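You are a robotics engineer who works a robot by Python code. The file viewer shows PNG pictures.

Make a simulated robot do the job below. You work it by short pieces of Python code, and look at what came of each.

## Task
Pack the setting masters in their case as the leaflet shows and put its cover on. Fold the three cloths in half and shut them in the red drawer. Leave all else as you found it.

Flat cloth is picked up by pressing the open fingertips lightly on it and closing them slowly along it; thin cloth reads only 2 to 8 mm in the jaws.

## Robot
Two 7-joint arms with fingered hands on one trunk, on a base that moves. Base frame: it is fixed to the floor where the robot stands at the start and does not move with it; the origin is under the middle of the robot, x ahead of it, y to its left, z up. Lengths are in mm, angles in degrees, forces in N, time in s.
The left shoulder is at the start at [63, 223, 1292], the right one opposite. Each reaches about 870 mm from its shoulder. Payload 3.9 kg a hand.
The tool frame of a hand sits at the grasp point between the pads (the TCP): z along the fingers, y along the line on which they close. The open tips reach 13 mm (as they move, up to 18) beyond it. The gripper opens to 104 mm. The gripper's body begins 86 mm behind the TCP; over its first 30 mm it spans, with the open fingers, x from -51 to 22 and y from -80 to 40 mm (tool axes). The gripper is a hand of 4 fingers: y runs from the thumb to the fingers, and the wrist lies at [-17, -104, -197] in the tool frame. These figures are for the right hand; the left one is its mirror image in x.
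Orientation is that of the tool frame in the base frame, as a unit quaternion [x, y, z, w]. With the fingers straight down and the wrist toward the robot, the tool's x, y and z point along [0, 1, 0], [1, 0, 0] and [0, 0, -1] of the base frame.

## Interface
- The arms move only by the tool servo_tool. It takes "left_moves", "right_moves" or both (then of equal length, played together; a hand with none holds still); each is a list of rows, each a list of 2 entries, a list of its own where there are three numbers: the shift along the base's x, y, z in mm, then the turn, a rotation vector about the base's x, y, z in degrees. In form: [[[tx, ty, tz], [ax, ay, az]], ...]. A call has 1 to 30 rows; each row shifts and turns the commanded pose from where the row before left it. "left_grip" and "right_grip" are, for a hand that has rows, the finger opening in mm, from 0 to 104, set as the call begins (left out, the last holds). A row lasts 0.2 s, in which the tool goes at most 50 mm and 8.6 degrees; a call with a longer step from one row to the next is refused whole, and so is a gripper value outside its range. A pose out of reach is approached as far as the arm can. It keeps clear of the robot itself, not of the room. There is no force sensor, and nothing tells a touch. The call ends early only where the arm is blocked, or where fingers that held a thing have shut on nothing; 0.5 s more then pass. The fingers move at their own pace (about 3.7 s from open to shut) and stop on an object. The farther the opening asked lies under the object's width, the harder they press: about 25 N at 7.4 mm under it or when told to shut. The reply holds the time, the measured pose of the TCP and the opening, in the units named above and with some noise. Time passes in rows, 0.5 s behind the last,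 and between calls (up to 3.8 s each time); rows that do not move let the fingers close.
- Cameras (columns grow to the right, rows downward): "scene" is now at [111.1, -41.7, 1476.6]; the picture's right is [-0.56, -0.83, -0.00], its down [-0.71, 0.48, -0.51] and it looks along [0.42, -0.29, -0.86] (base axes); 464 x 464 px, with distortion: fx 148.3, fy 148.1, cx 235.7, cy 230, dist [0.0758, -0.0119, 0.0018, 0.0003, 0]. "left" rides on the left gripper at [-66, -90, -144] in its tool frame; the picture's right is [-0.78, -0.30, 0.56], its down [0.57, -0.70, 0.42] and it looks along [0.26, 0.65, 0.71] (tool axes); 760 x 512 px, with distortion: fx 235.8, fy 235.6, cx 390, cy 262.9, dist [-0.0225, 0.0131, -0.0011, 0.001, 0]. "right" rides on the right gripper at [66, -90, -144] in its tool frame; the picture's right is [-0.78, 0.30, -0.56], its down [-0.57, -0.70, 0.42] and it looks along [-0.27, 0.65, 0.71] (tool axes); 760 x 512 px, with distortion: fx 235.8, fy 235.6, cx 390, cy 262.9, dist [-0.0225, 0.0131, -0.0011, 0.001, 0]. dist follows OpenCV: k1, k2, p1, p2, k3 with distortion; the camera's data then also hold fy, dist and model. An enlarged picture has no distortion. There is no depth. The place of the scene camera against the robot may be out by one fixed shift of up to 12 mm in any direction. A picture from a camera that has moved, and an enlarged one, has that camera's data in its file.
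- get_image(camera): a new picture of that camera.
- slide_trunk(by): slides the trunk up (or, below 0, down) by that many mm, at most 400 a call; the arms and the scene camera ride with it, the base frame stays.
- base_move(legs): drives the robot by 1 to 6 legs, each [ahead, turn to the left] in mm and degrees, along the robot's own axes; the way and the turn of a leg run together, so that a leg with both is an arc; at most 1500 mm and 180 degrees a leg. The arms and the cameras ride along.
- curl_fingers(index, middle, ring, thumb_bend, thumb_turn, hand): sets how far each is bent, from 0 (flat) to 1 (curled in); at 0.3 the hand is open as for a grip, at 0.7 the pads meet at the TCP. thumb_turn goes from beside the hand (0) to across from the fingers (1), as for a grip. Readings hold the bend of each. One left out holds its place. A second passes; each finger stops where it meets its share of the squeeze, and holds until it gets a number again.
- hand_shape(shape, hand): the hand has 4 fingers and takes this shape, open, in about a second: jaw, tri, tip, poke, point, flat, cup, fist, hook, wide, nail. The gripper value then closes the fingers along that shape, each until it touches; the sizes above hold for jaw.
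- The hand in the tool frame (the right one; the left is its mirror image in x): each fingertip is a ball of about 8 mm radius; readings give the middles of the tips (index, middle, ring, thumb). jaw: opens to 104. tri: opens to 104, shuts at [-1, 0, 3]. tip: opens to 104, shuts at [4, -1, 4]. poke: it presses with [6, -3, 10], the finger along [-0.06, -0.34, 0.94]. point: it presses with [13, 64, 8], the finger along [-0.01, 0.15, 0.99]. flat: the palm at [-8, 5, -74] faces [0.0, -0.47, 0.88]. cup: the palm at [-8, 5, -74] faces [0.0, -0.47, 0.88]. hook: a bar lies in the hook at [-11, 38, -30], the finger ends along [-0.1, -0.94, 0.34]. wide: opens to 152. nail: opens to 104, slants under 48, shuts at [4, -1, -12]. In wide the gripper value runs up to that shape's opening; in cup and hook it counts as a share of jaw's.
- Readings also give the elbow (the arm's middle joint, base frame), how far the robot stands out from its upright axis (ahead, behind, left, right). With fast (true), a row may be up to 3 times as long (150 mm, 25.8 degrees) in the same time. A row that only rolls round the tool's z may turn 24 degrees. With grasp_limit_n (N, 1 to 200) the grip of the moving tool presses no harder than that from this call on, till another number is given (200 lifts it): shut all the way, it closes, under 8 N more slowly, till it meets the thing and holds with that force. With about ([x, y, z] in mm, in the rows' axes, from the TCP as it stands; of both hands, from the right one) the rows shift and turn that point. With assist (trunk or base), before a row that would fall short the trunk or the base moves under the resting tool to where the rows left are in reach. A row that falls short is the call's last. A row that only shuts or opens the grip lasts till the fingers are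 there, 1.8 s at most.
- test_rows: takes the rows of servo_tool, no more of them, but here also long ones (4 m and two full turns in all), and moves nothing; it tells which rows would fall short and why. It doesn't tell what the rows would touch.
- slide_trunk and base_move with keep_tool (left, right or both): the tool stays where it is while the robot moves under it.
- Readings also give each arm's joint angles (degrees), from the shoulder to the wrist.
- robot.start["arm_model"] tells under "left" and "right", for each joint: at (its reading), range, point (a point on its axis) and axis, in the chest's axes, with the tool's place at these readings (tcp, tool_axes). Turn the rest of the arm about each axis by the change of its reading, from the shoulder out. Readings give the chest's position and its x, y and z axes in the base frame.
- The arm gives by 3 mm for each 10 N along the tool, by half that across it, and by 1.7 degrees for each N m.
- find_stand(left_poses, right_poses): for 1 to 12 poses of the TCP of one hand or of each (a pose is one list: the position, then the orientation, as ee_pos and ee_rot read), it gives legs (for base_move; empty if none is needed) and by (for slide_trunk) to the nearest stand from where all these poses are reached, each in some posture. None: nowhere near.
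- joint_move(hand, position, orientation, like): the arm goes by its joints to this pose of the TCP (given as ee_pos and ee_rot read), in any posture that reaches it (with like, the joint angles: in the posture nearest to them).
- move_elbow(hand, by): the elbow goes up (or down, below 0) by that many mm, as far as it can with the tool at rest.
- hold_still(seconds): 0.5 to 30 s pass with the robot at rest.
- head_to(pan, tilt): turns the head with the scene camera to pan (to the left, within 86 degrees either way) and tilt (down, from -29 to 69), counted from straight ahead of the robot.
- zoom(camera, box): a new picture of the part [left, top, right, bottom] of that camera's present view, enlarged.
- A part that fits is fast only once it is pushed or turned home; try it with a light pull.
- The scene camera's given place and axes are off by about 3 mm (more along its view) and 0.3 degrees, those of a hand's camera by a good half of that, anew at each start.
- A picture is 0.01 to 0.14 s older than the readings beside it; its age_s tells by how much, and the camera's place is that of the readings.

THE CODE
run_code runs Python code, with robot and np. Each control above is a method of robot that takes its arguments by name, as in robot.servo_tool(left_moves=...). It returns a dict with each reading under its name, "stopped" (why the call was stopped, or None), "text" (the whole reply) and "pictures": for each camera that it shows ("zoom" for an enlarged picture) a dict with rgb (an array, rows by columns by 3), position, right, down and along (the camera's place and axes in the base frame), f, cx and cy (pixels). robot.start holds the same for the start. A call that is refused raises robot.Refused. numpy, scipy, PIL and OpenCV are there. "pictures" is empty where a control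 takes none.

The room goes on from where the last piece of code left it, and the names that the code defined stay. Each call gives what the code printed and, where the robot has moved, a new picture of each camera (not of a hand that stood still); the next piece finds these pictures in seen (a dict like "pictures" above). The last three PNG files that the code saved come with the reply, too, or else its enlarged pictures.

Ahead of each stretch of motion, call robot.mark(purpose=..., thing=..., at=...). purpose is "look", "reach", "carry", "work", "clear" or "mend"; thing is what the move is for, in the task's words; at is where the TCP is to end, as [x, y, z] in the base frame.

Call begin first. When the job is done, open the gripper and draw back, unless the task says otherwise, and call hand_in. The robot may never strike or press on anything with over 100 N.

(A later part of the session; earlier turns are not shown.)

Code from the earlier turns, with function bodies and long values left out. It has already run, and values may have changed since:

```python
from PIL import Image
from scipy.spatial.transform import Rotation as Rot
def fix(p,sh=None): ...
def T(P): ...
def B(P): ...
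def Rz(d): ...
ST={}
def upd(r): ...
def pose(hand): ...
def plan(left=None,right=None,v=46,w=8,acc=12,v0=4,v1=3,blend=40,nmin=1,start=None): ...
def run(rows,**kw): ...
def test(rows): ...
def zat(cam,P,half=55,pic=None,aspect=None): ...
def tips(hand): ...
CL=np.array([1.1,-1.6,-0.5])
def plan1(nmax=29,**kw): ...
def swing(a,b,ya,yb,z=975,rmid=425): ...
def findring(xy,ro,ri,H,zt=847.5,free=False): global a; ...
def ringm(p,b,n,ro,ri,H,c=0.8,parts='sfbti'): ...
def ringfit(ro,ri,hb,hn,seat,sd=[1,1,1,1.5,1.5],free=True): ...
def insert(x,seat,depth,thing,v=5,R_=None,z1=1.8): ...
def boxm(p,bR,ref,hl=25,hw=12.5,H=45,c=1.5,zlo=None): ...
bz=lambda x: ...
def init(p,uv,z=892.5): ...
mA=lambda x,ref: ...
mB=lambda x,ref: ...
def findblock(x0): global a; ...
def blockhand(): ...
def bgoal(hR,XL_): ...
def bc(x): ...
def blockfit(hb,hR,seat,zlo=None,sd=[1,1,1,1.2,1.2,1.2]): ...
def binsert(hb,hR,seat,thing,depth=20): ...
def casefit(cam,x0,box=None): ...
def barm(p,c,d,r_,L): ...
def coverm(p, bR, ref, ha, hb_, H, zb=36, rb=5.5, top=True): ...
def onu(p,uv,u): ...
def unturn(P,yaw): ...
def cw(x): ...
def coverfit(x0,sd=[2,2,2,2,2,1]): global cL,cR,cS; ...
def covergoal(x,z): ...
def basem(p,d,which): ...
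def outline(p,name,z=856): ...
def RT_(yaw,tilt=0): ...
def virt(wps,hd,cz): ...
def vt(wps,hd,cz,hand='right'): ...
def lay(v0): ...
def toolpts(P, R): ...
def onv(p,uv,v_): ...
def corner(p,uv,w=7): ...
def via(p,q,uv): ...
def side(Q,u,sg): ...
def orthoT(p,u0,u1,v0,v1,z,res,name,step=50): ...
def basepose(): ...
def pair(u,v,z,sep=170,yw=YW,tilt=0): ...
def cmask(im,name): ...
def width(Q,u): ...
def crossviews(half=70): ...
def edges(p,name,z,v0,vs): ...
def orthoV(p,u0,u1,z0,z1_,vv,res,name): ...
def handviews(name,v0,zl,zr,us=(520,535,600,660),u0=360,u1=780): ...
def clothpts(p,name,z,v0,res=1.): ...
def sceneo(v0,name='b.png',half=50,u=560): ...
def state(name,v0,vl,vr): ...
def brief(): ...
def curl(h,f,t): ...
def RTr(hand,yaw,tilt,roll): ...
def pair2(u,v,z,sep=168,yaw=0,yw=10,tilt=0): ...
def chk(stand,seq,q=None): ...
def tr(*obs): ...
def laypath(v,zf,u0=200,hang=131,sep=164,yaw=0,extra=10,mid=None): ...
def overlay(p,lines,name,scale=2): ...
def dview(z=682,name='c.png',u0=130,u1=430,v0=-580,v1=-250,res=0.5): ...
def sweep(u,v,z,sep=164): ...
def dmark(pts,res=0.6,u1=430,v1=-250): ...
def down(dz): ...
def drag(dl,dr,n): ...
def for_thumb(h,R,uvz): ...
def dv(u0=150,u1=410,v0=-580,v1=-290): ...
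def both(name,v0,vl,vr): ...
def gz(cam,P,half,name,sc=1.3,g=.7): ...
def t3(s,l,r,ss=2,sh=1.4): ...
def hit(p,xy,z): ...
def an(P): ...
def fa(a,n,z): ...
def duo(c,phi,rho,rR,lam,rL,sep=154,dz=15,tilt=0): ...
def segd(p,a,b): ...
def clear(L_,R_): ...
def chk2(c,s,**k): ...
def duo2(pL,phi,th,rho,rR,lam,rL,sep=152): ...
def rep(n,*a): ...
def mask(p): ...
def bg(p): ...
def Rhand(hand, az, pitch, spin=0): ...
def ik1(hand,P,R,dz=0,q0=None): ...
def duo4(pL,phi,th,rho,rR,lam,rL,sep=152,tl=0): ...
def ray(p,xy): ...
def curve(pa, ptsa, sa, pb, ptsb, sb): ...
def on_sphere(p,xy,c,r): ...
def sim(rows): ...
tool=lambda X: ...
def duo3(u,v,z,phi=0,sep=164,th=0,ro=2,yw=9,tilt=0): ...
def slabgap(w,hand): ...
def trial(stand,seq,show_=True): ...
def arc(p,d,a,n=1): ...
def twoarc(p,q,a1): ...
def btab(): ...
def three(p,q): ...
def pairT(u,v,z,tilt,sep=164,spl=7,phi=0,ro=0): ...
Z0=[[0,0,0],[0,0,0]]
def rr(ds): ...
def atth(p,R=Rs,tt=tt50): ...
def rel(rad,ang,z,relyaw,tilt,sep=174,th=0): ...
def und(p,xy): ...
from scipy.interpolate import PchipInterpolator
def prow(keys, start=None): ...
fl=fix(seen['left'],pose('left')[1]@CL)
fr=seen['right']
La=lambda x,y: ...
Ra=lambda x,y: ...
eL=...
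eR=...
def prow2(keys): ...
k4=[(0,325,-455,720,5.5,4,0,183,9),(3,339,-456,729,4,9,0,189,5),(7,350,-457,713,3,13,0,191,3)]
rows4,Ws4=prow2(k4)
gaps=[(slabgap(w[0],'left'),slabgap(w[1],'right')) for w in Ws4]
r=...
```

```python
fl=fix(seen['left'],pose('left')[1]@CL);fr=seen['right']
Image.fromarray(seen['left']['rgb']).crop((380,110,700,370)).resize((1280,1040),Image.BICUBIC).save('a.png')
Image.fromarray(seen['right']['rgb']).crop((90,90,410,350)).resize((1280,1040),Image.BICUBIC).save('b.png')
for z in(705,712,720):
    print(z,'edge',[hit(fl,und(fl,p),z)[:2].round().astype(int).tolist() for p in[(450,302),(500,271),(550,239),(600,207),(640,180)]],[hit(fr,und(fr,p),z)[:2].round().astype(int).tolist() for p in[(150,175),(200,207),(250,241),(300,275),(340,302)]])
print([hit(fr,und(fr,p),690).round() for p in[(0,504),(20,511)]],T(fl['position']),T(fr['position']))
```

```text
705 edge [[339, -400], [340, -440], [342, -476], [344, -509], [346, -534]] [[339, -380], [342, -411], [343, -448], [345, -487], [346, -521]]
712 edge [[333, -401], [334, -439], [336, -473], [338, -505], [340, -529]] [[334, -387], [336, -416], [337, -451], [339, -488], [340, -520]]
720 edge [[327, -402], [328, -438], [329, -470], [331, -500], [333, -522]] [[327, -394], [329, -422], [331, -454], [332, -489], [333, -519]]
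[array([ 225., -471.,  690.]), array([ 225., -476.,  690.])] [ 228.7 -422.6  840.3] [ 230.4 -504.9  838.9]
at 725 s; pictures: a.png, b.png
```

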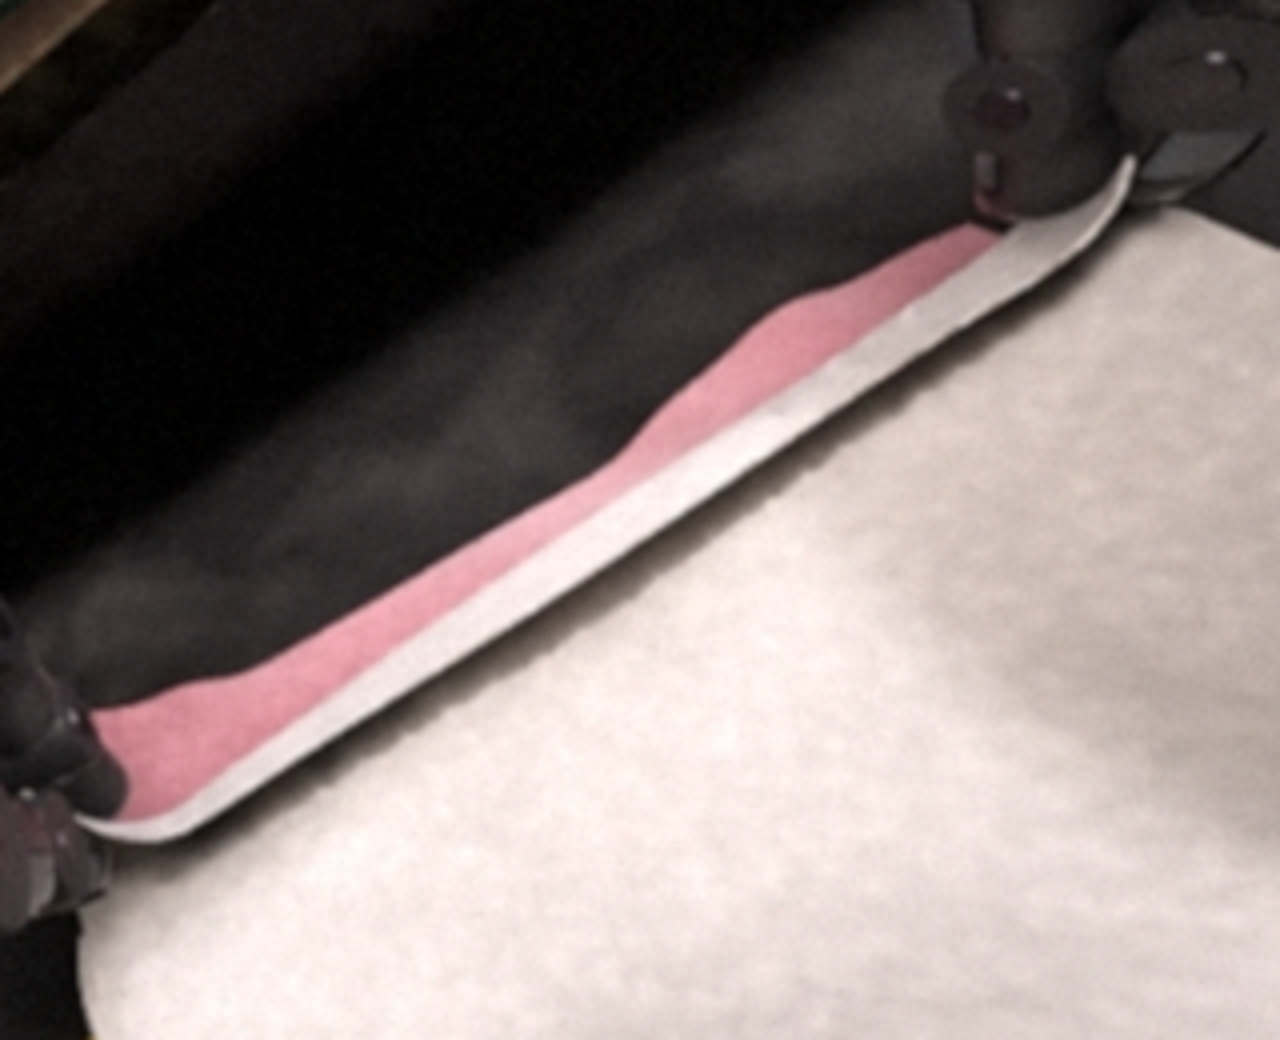

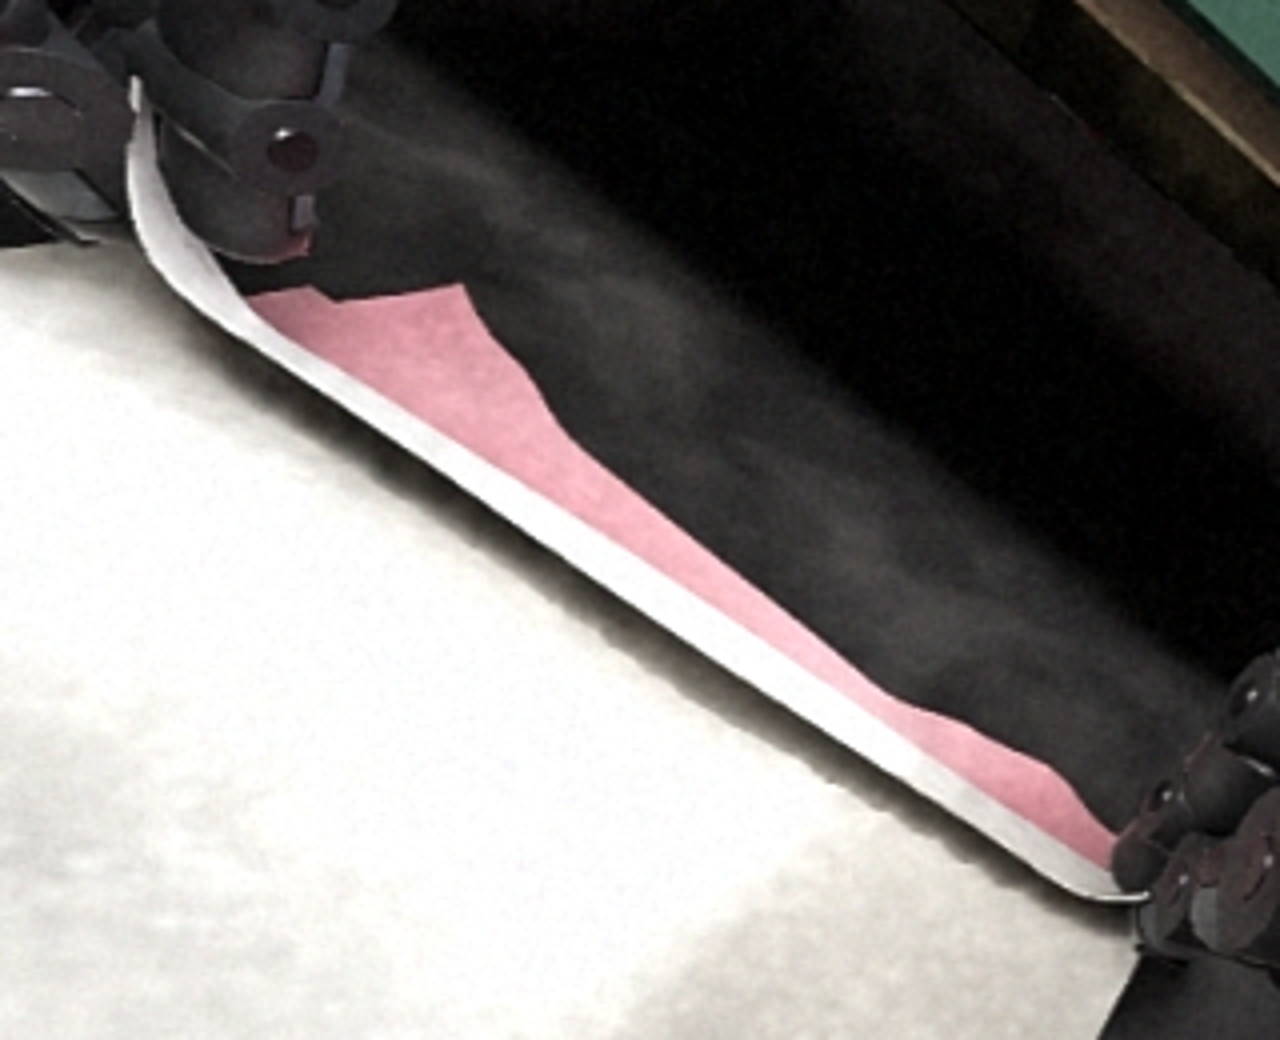

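```python
robot.mark(purpose='clear',thing='white cloth',at=pose('right')[0].round().tolist())
r=upd(robot.servo_tool(left_moves=[Z0],right_moves=[Z0],left_grip=26,right_grip=26));print(r.get('stopped'),r['time'])
for h in('left','right'):
    print(h,T(pose(h)[0]).round(1),T(tips(h)).round().tolist(),ST[h+'_finger_gap'])
```

```text
None 725.7
left [ 349.3 -361.4  718.5] [[371.0, -371.0, 720.0], [370.0, -351.0, 719.0], [369.0, -330.0, 722.0], [328.0, -363.0, 711.0]] 26.2
right [ 355.8 -553.6  717.3] [[376.0, -543.0, 719.0], [378.0, -562.0, 718.0], [381.0, -583.0, 719.0], [334.0, -555.0, 709.0]] 26.2
at 726 s; pictures: scene, right, left
```

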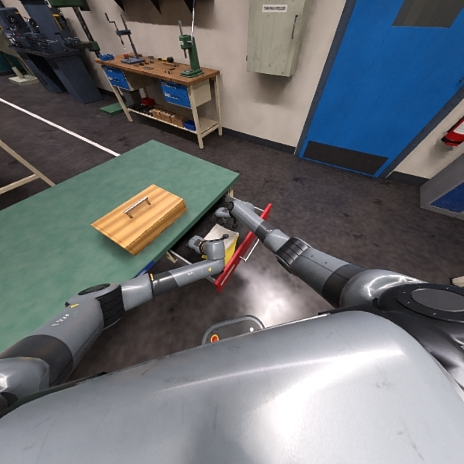

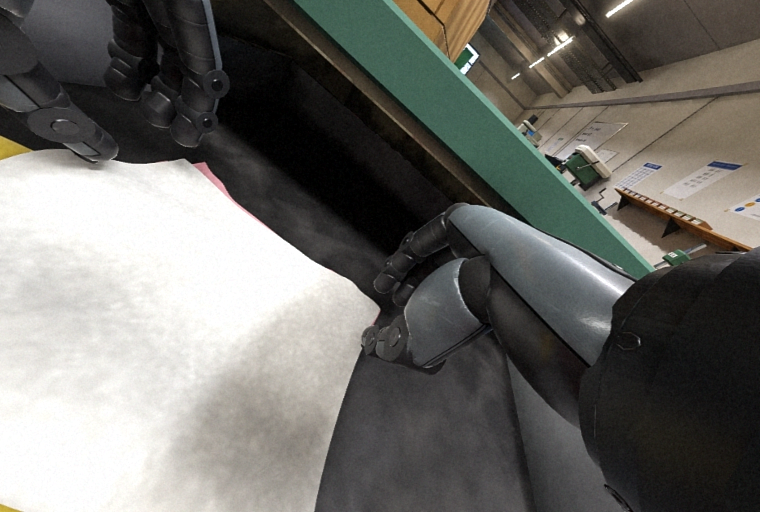

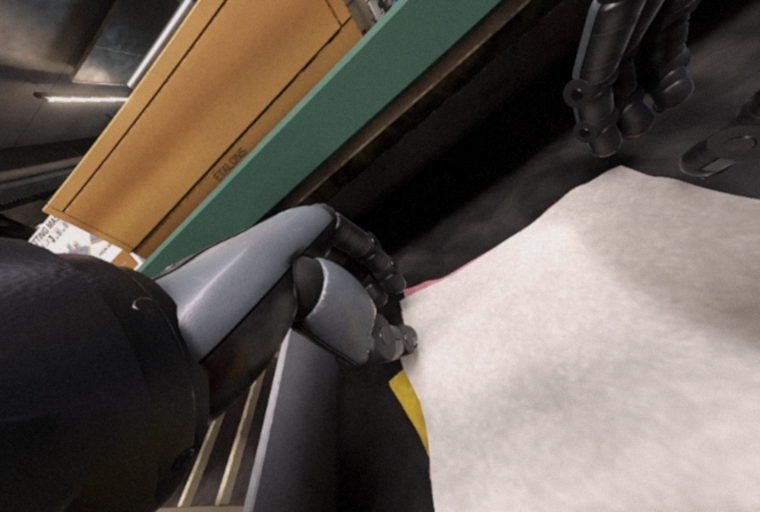

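```python
gl,gr,zs=dview(696,'c.png',170,430,-600,-310,0.5)
fl=gl;fr=gr
for z in(690,696,702):
    print(z,[hit(fr,und(fr,p),z)[:2].round().astype(int).tolist() for p in[(184,159),(230,196),(280,240),(330,268),(379,310)]],[hit(fl,und(fl,p),z)[:2].round().astype(int).tolist() for p in[(402,297),(450,273),(520,230),(570,188),(622,166)]])
zl=gz('left',[350,-550,695],70,'a.png',1.4,.8)
zr=gz('right',[350,-360,695],90,'b.png',1.4,1.3)
```

```text
690 [[384, -358], [382, -401], [375, -454], [384, -500], [378, -557]] [[385, -359], [379, -409], [378, -474], [388, -523], [379, -554]]
696 [[378, -364], [376, -406], [370, -456], [378, -500], [372, -555]] [[379, -361], [373, -409], [372, -472], [382, -519], [373, -548]]
702 [[372, -370], [369, -410], [364, -458], [372, -500], [366, -553]] [[373, -364], [367, -410], [366, -470], [376, -515], [367, -543]]
at 726 s; pictures: c.png, a.png, b.png
```

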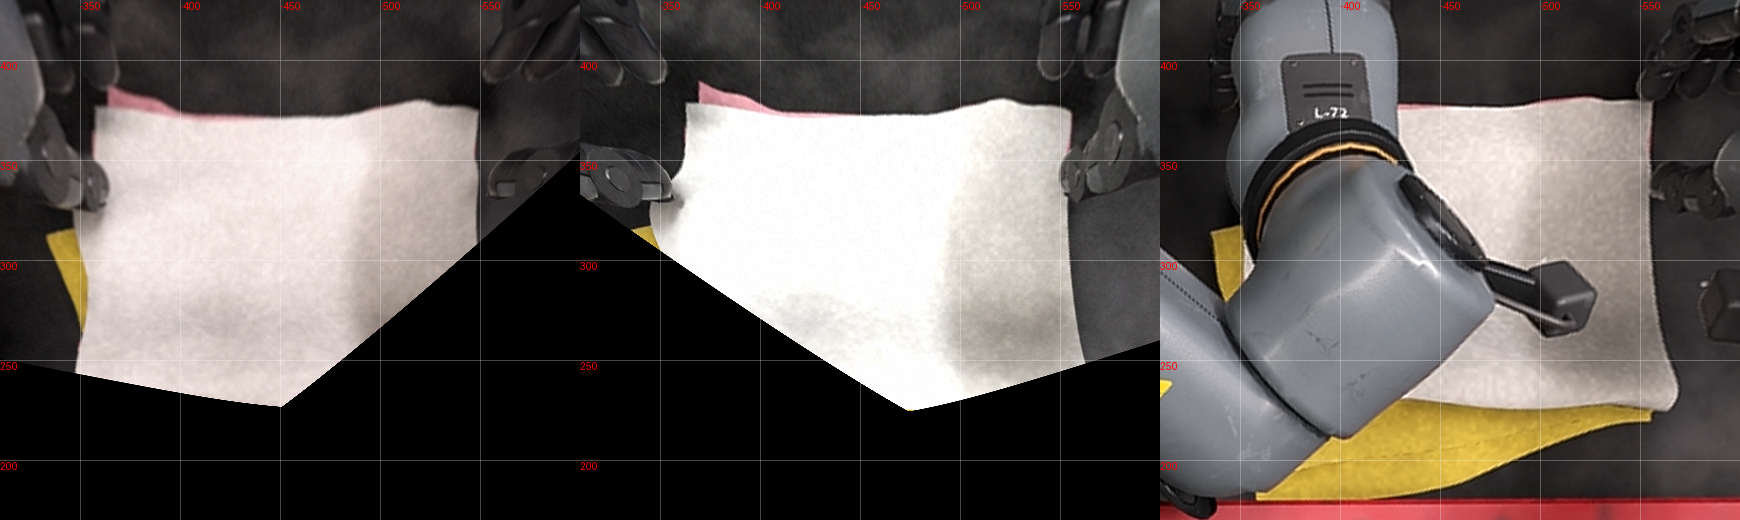

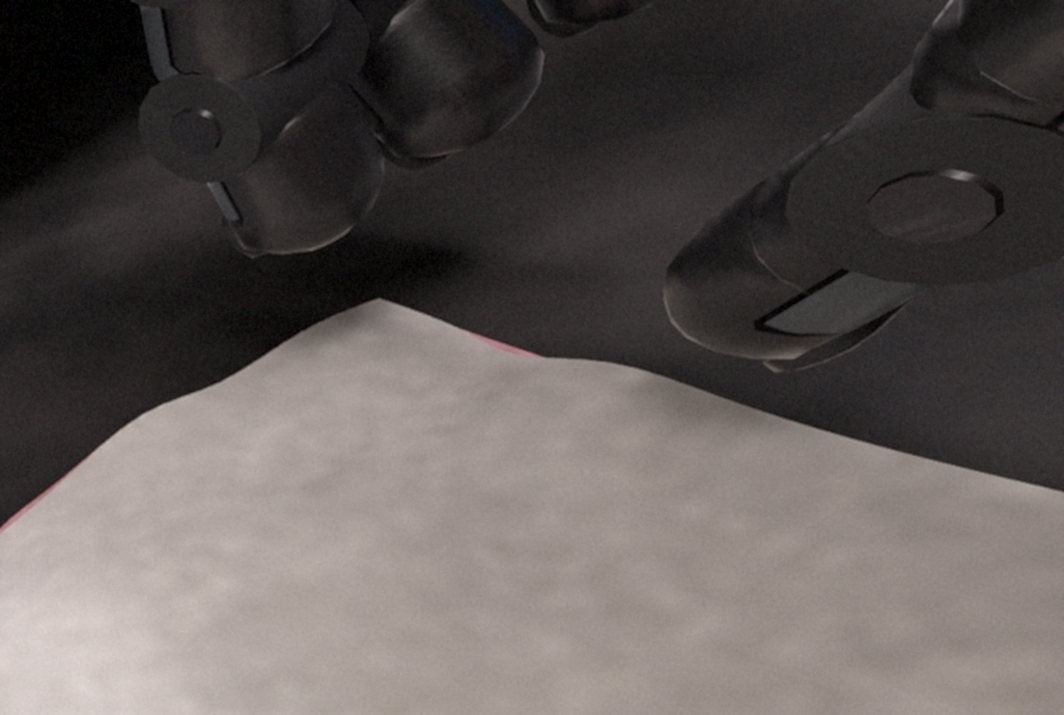

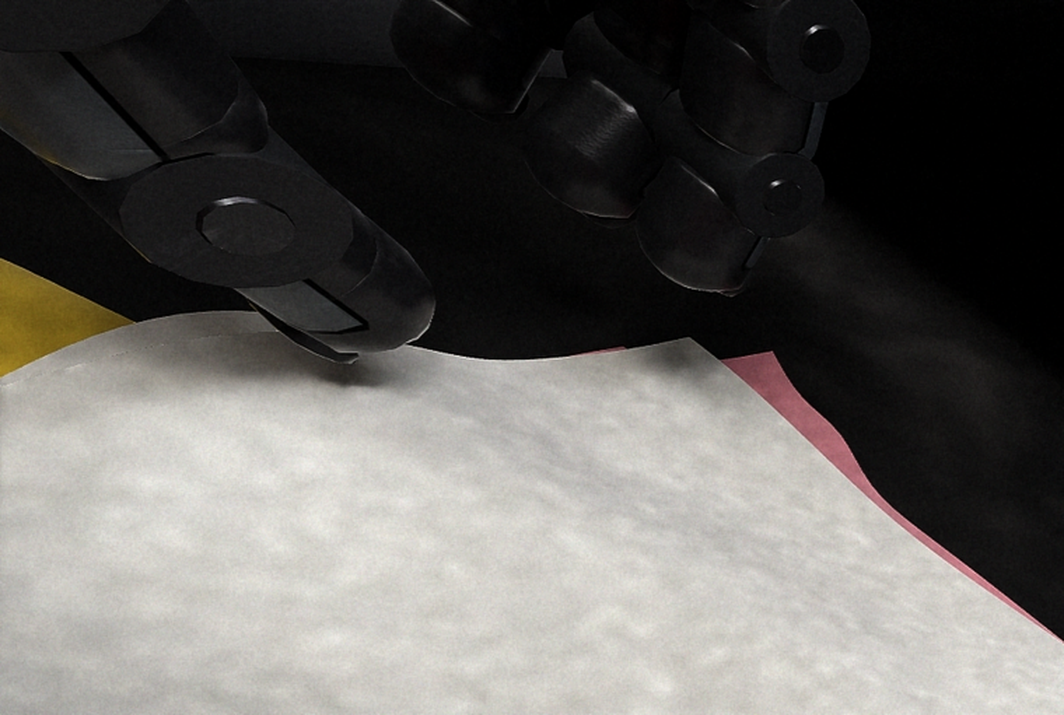

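```python
import linecache
ks=[k for k in linecache.cache if not k.startswith('/')]
import re
idx=[k for k in ks if re.search(r'\bdrag\(|\bdown\(',''.join(linecache.cache[k][2]))]
print(idx)
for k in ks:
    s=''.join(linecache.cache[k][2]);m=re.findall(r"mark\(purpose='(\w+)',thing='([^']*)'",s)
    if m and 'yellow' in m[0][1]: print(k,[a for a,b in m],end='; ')
```

```text
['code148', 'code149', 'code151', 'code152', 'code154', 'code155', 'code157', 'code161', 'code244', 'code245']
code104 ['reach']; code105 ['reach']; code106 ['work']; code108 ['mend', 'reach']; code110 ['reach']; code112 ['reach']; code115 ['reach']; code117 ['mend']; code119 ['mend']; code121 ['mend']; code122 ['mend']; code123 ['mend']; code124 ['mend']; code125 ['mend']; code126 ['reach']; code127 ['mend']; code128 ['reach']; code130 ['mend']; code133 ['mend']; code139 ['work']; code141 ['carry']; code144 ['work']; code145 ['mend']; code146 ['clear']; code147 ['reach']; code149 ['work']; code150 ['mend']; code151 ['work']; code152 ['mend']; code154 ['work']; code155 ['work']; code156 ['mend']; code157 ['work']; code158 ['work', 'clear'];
at 726 s; pictures: none, as the robot has not moved
```

```python
RL,RR=RT_(-11,3),RT_(11,3)
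tw=np.array([0,-74,-3.])
tl=B([257,-373,718])-RL@tw;tr_=B([250,-533,718])-RR@tw
print(T(tl),T(tr_),clear((tl,RL),(tr_,RR)),slabgap((tl,RL),'left'),slabgap((tr_,RR),'right'))
PL,PR=pose('left'),pose('right')
rows=plan(left=[(PL[0]+B([-6,0,9]),PL[1],6),(tl,RL)],right=[(PR[0]+B([-6,0,10]),PR[1],6),(tr_,RR)],v=9,acc=4,w=3,nmin=6)
print(sim(rows));r=test(rows)
if 'every row' in r['text'] and min(c for d,c in sim(rows))>12:
    robot.mark(purpose='mend',thing='white cloth',at=tr_.round().tolist())
    r=run(rows,left_grip=80,right_grip=80);print(r.get('stopped'))
    r=curl('left',.17,.2);r=curl('right',.17,.2)
for h in('left','right'):
    print(h,T(pose(h)[0]).round(1),T(tips(h)).round().tolist(),ST[h+'_fingertips'])
gl,gr,zs=dview(694,'c.png',170,430,-600,-310,0.5)
zl=gz('left',T(tips('right')[3])-[0,0,12],70,'a.png',1.2,.8)
zr=gz('right',T(tips('left')[3])-[0,0,12],70,'b.png',1.2,1.)
```

```text
[ 329.7 -387.1  718.9] [ 322.7 -518.9  718.9] [6. 6.] 29 36
[(192, 48), (188, 45), (178, 39), (168, 31), (157, 24), (147, 17), (137, 10), (132, 6)]
8 rows: every row is in reach
left fingertips at the last pose, as now bent (base frame): [[402.0, -345.0, 716.0], [403.0, -325.0, 716.0], [404.0, -305.0, 720.0], [360.0, -334.0, 715.0]]
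right fingertips at the last pose, as now bent (base frame): [[411.0, -452.0, 716.0], [418.0, -471.0, 716.0], [424.0, -489.0, 719.0], [373.0, -473.0, 715.0]]
left [ 349.3 -361.4  718.5] [[371.0, -371.0, 720.0], [370.0, -351.0, 719.0], [369.0, -330.0, 722.0], [328.0, -363.0, 711.0]] [[-9.9, 21.1, 4.1], [10.6, 20.7, 4.3], [31.2, 20.6, 0.3], [-0.7, -22.7, 2.6]]
right [ 355.8 -553.6  717.3] [[376.0, -543.0, 719.0], [378.0, -562.0, 718.0], [381.0, -583.0, 719.0], [334.0, -555.0, 709.0]] [[8.1, 20.6, 3.7], [-10.4, 20.7, 3.9], [-31.4, 21.8, 1.6], [0.8, -23.0, 3.3]]
at 726 s; pictures: scene, c.png, a.png, b.png
```

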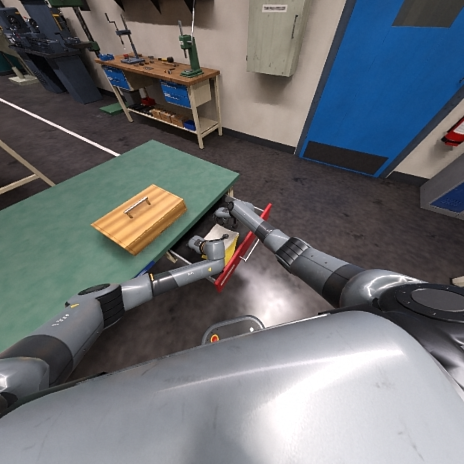

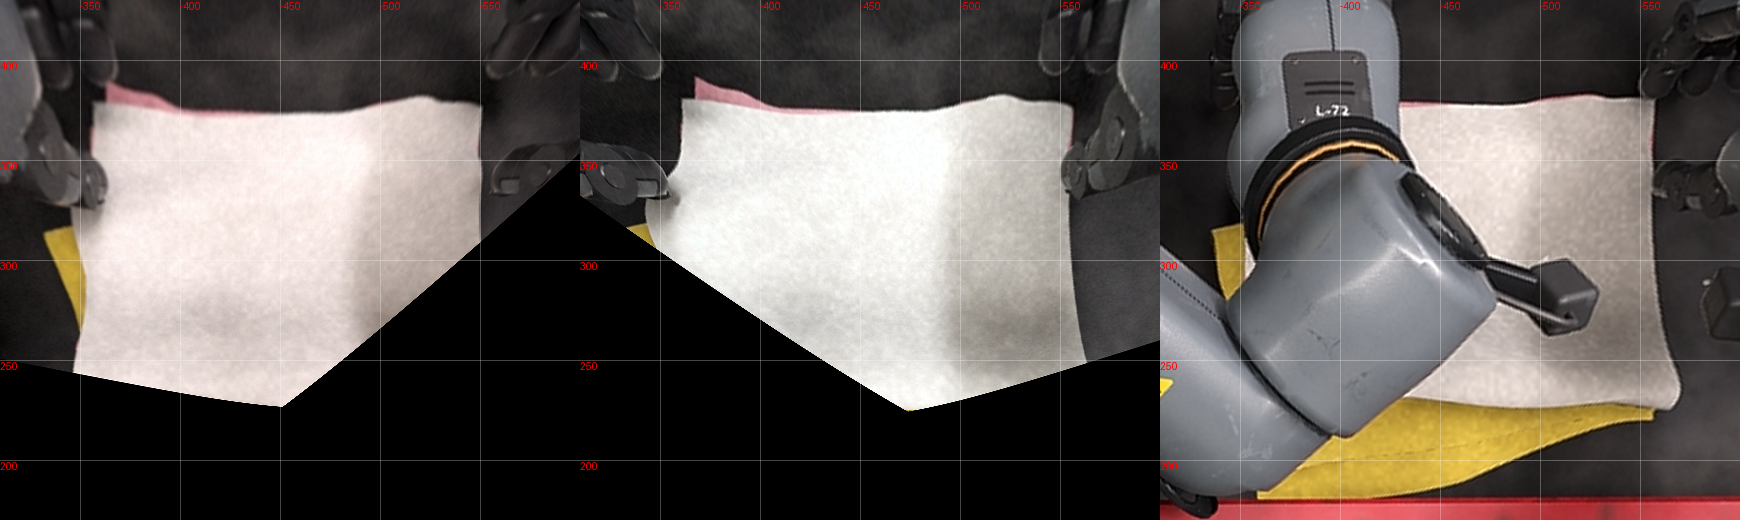

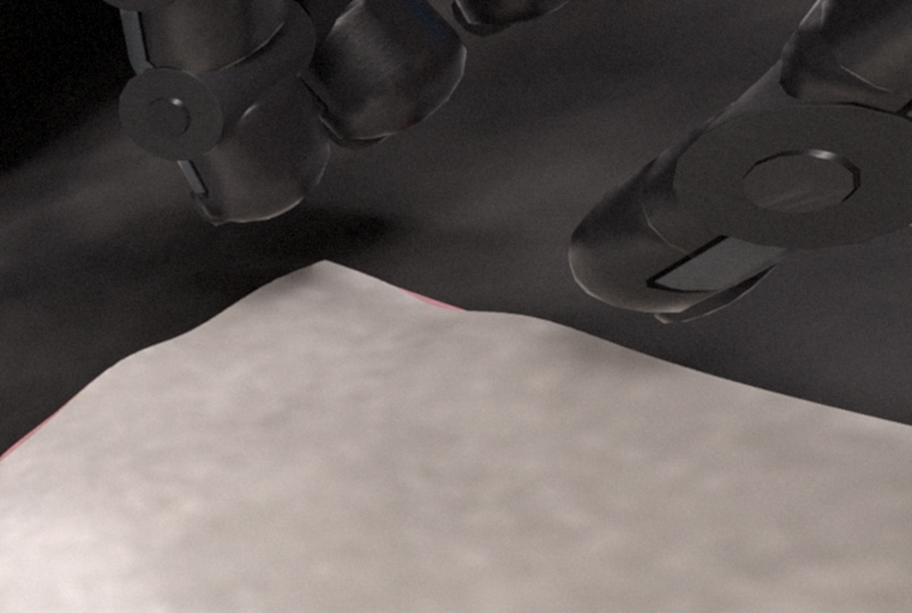

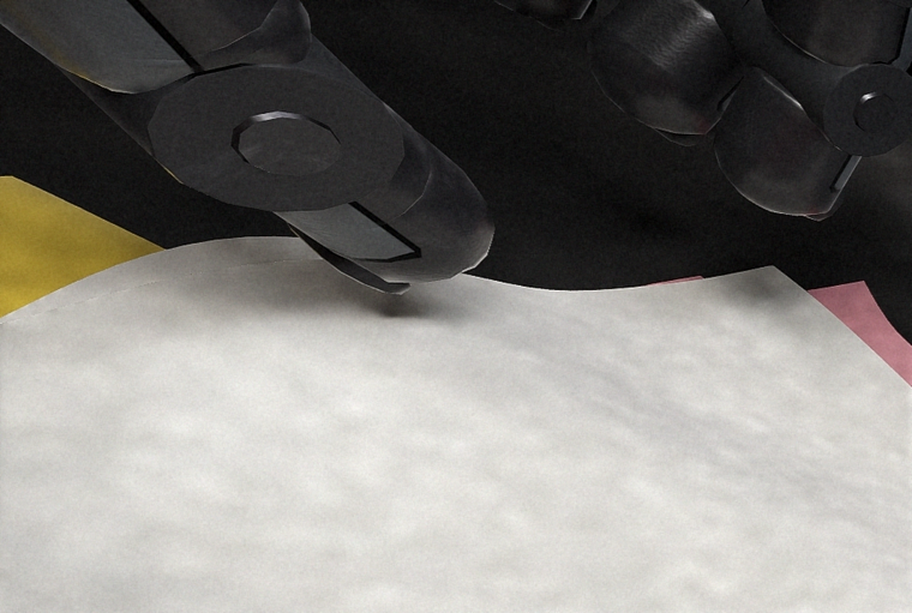

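```python
best=None
for ro in(4,-4):
    RL,RR=RTr('left',-9,4,ro),RTr('right',9,4,ro)
    tl=B([257,-371,718])-RL@tw;tr_=B([250,-538,718])-RR@tw
    c=clear((tl,RL),(tr_,RR)).min();print(ro,T(tl),T(tr_),c,slabgap((tl,RL),'left'),slabgap((tr_,RR),'right'))
    if best is None or c>best[0]: best=(c,RL,RR,tl,tr_)
c,RL,RR,tl,tr_=best
rows=plan(left=[(PL[0]+B([-6,0,9]),PL[1],6),(tl,RL)],right=[(PR[0]+B([-6,0,10]),PR[1],6),(tr_,RR)],v=9,acc=4,w=3,nmin=6)
print(sim(rows));r=test(rows)
if 'every row' in r['text'] and min(c for d,c in sim(rows))>12:
    robot.mark(purpose='mend',thing='white cloth',at=tr_.round().tolist())
    r=run(rows,left_grip=80,right_grip=80);print(r.get('stopped'))
    r=curl('left',.17,.2);r=curl('right',.17,.2)
for h in('left','right'):
    print(h,T(pose(h)[0]).round(1),T(tips(h)).round().tolist(),ST[h+'_fingertips'])
gl,gr,zs=dview(694,'c.png',170,430,-600,-310,0.5)
zl=gz('left',T(tips('right')[3])-[0,0,12],70,'a.png',1.2,.8)
zr=gz('right',T(tips('left')[3])-[0,0,12],70,'b.png',1.2,1.)
```

```text
4 [ 330.1 -382.4  720.2] [ 323.1 -526.6  720.2] -8.0 32 39
-4 [ 330.1 -382.8  720.2] [ 323.1 -526.2  720.2] 31.0 31 38
[(192, 48), (188, 46), (178, 43), (168, 40), (158, 36), (149, 33), (144, 31)]
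7 rows: every row is in reach
left fingertips at the last pose, as now bent (base frame): [[402.0, -340.0, 718.0], [403.0, -320.0, 717.0], [403.0, -300.0, 720.0], [359.0, -330.0, 716.0]]
right fingertips at the last pose, as now bent (base frame): [[413.0, -459.0, 718.0], [419.0, -478.0, 717.0], [425.0, -498.0, 719.0], [375.0, -480.0, 716.0]]
None
left [ 329.7 -382.4  720. ] [[402.0, -407.0, 732.0], [411.0, -384.0, 727.0], [411.0, -357.0, 730.0], [263.0, -369.0, 717.0]] [[-13.7, 75.7, -5.4], [11.0, 80.9, -2.2], [37.5, 77.0, -7.2], [2.7, -68.0, -2.3]]
right [ 323.5 -526.5  720.2] [[393.0, -502.0, 730.0], [398.0, -526.0, 724.0], [398.0, -552.0, 727.0], [257.0, -539.0, 718.0]] [[13.5, 73.2, -3.6], [-11.7, 74.1, 1.0], [-36.6, 70.4, -4.6], [-2.1, -67.6, -2.2]]
at 730 s; pictures: scene, right, left, c.png, a.png, b.png
```

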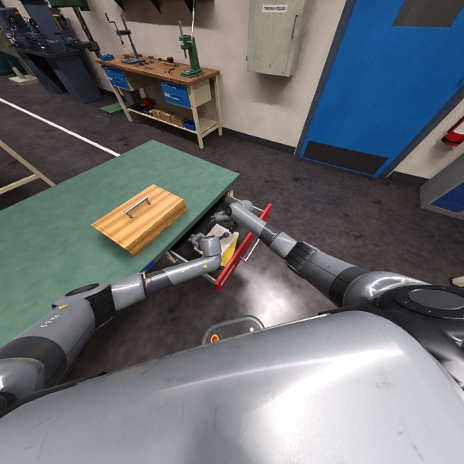

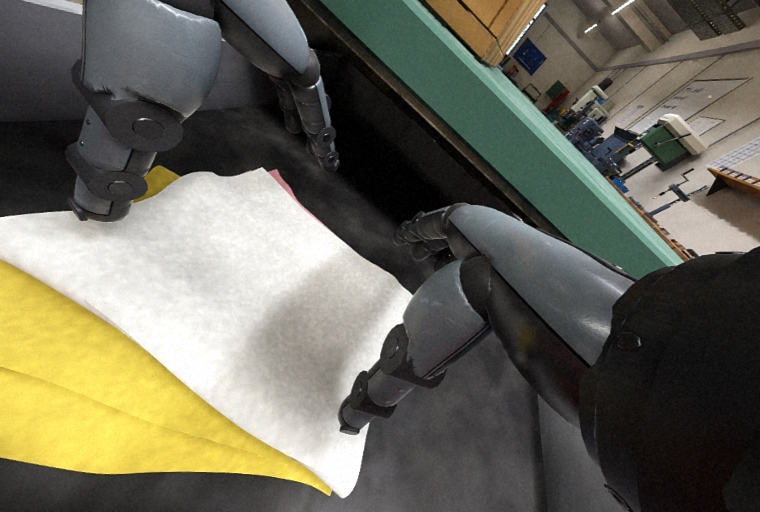

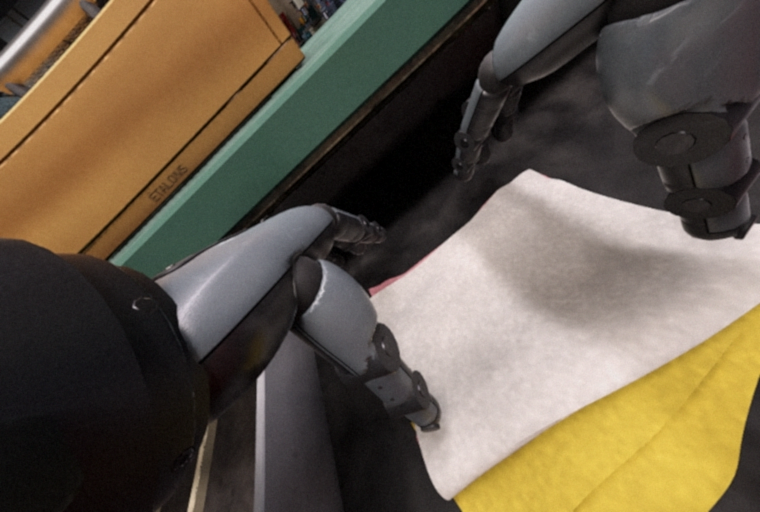

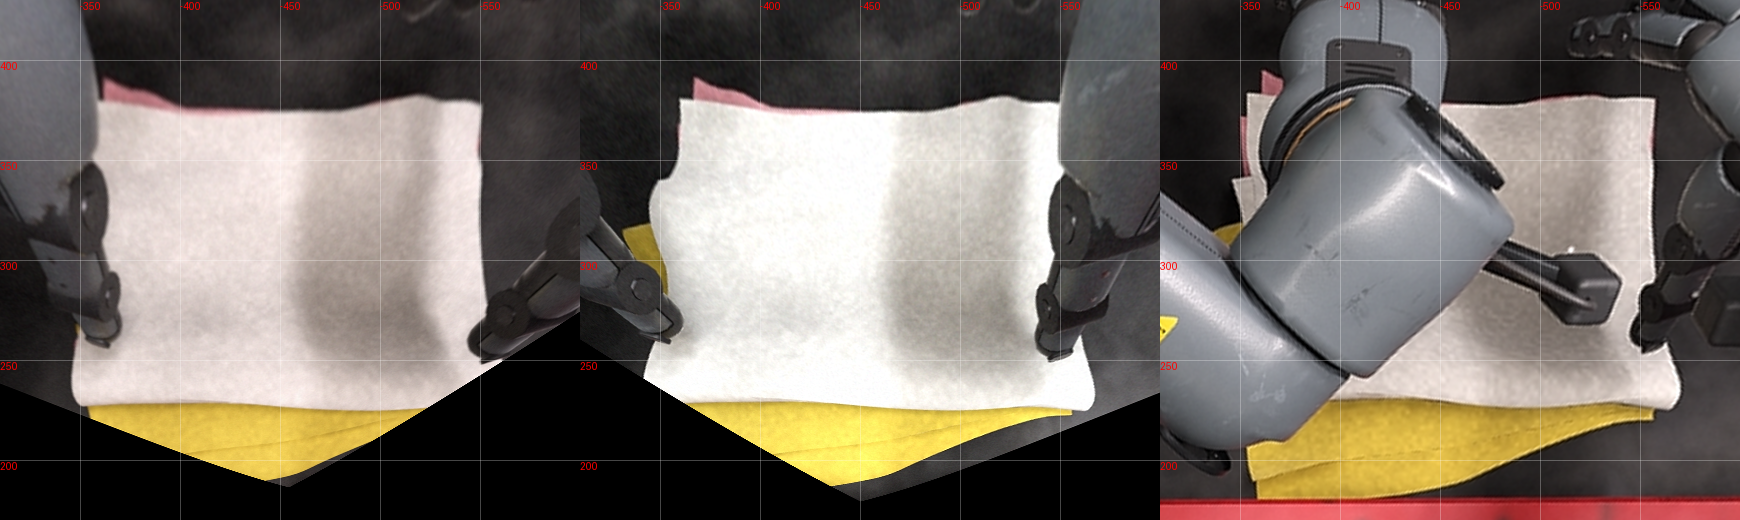

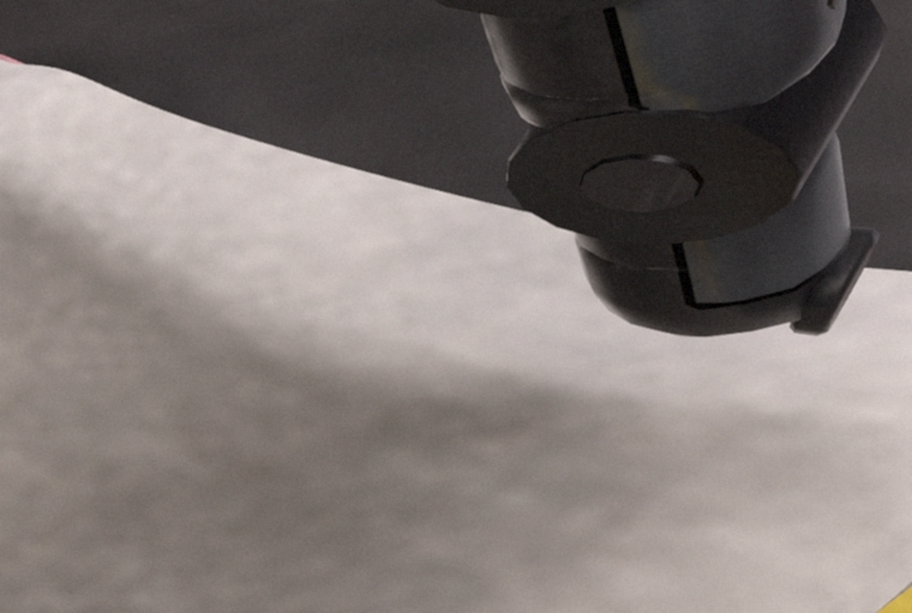

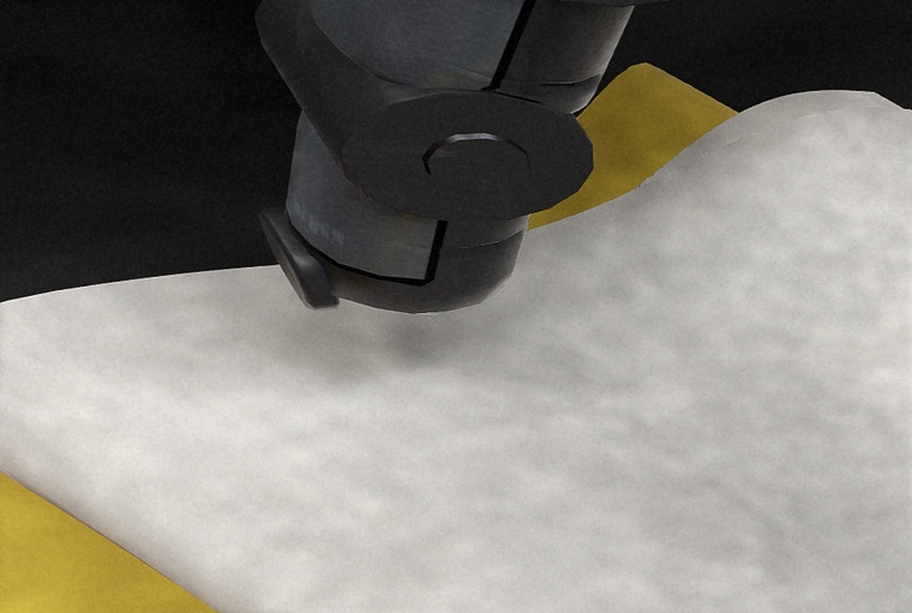

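```python
from scipy.ndimage import gaussian_filter,map_coordinates
def patch(p,u,v,z,hw=14,res=.5):
    g=np.arange(-hw,hw+.01,res);U,V=np.meshgrid(u+g,v+g,indexing='ij');P=np.stack([U,V,np.full_like(U,z)],-1).reshape(-1,3)@Rz(8.3).T-np.array(p['position'])
    d=P@np.array(p['along']);x=p['cx']+p['f']*(P@np.array(p['right']))/d;y=p['cy']+p['f']*(P@np.array(p['down']))/d
    I=map_coordinates(p['rgb'].astype(float).mean(2),[y,x],order=1,mode='nearest').reshape(U.shape);I=gaussian_filter(I,1.5)-gaussian_filter(I,7);return (I-I.mean())/(I.std()+1e-6)
def height(u,v,zs_=np.arange(682,710,1.)):
    a=fix(zat('left',B([u,v,694]),70),pose('left')[1]@CL);b=zat('right',B([u,v,694]),70)
    sc=[[np.mean(patch(a,u,v,z)*patch(b,u+du,v,z)) for du in(-3,-2,-1,0,1,2,3)] for z in zs_];sc=np.array(sc);i,j=np.unravel_index(sc.argmax(),sc.shape);return float(zs_[i]),j-3,round(float(sc.max()),2)
for u,v in[(246,-388),(275,-392),(320,-385),(355,-390),(246,-450),(246,-510),(280,-515),(330,-525),(205,-420)]: print((u,v),height(u,v))
```

```text
(246, -388) (700.0, np.int64(1), 0.68)
(275, -392) (687.0, np.int64(1), 0.65)
(320, -385) (691.0, np.int64(2), 0.75)
(355, -390) (703.0, np.int64(2), 0.76)
(246, -450) (696.0, np.int64(1), 0.78)
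(246, -510) (692.0, np.int64(0), 0.72)
(280, -515) (682.0, np.int64(1), 0.82)
(330, -525) (682.0, np.int64(0), 0.88)
(205, -420) (682.0, np.int64(0), 0.71)
at 730 s; pictures: 1580_zoom.png, 1582_zoom.png, 1584_zoom.png
```

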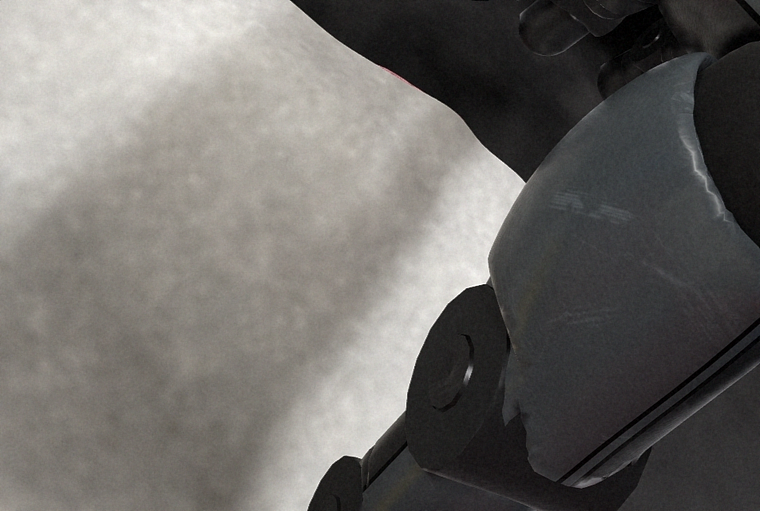

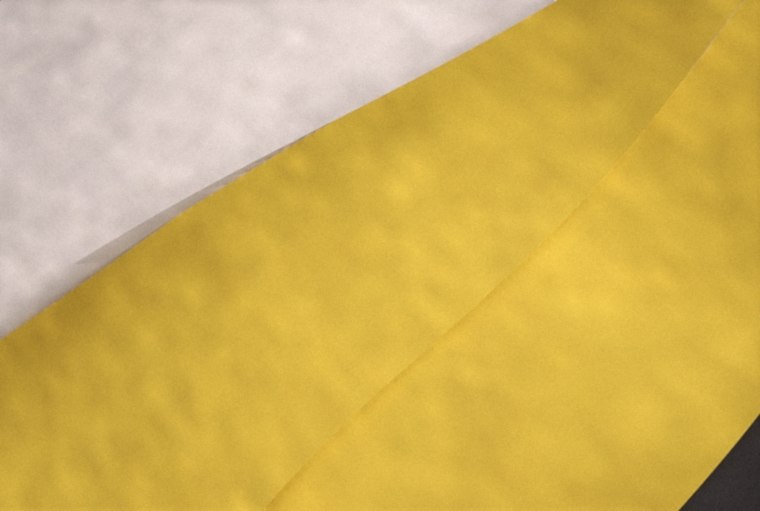

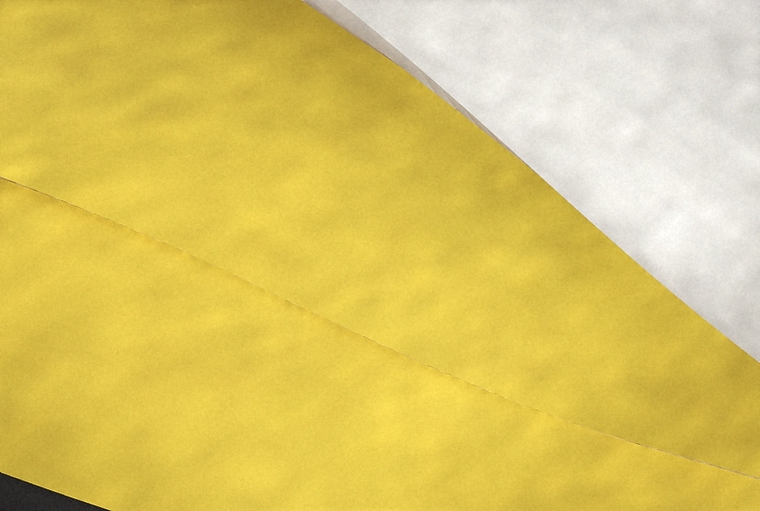

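```python
def thumbs(Ls,Rs_):
    rows={}
    for h,S in(('left',Ls),('right',Rs_)):
        p=[T(tips(h)[3])]+[np.array(s,float) for s in S];rows[h+'_moves']=[[B(b-a).tolist(),[0,0,0]] for a,b in zip(p,p[1:])]
    return rows
rows=thumbs([(257,-370,715),(251,-371,710),(249,-371,705),(248,-371,701.5),(244,-371,700),(239,-371,698.5),(234,-371,697)],
            [(252,-539,713),(247,-539,706),(246,-539,700),(245,-539,696),(242,-539,695),(238,-539,694.3),(234,-539,693.5)])
robot.mark(purpose='work',thing='white cloth',at=(pose('right')[0]+np.sum([m[0] for m in rows['right_moves']],0)).round().tolist())
c0={h:pose(h)[0]+np.sum([m[0] for m in rows[h+'_moves']],0) for h in('left','right')}
r=run(rows);print(r.get('stopped'))
for h in('left','right'):
    print(h,T(pose(h)[0]-c0[h]).round(1),T(tips(h))[3].round(1).tolist(),ST[h+'_fingertips'][3])
gl,gr,zs=dview(690,'c.png',170,430,-600,-310,0.5)
zl=gz('left',T(tips('right')[3])-[0,0,5],70,'a.png',1.2,.8)
zr=gz('right',T(tips('left')[3])-[0,0,5],70,'b.png',1.2,1.)
```

```text
None
left [ 0.1 -0.3 -0.3] [234.1, -371.3, 696.7] [2.7, -68.0, -2.3]
right [-0.5  0.3 -0.3] [233.5, -538.7, 693.2] [-2.1, -67.6, -2.2]
at 732 s; pictures: scene, right, left, c.png, a.png, b.png
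```

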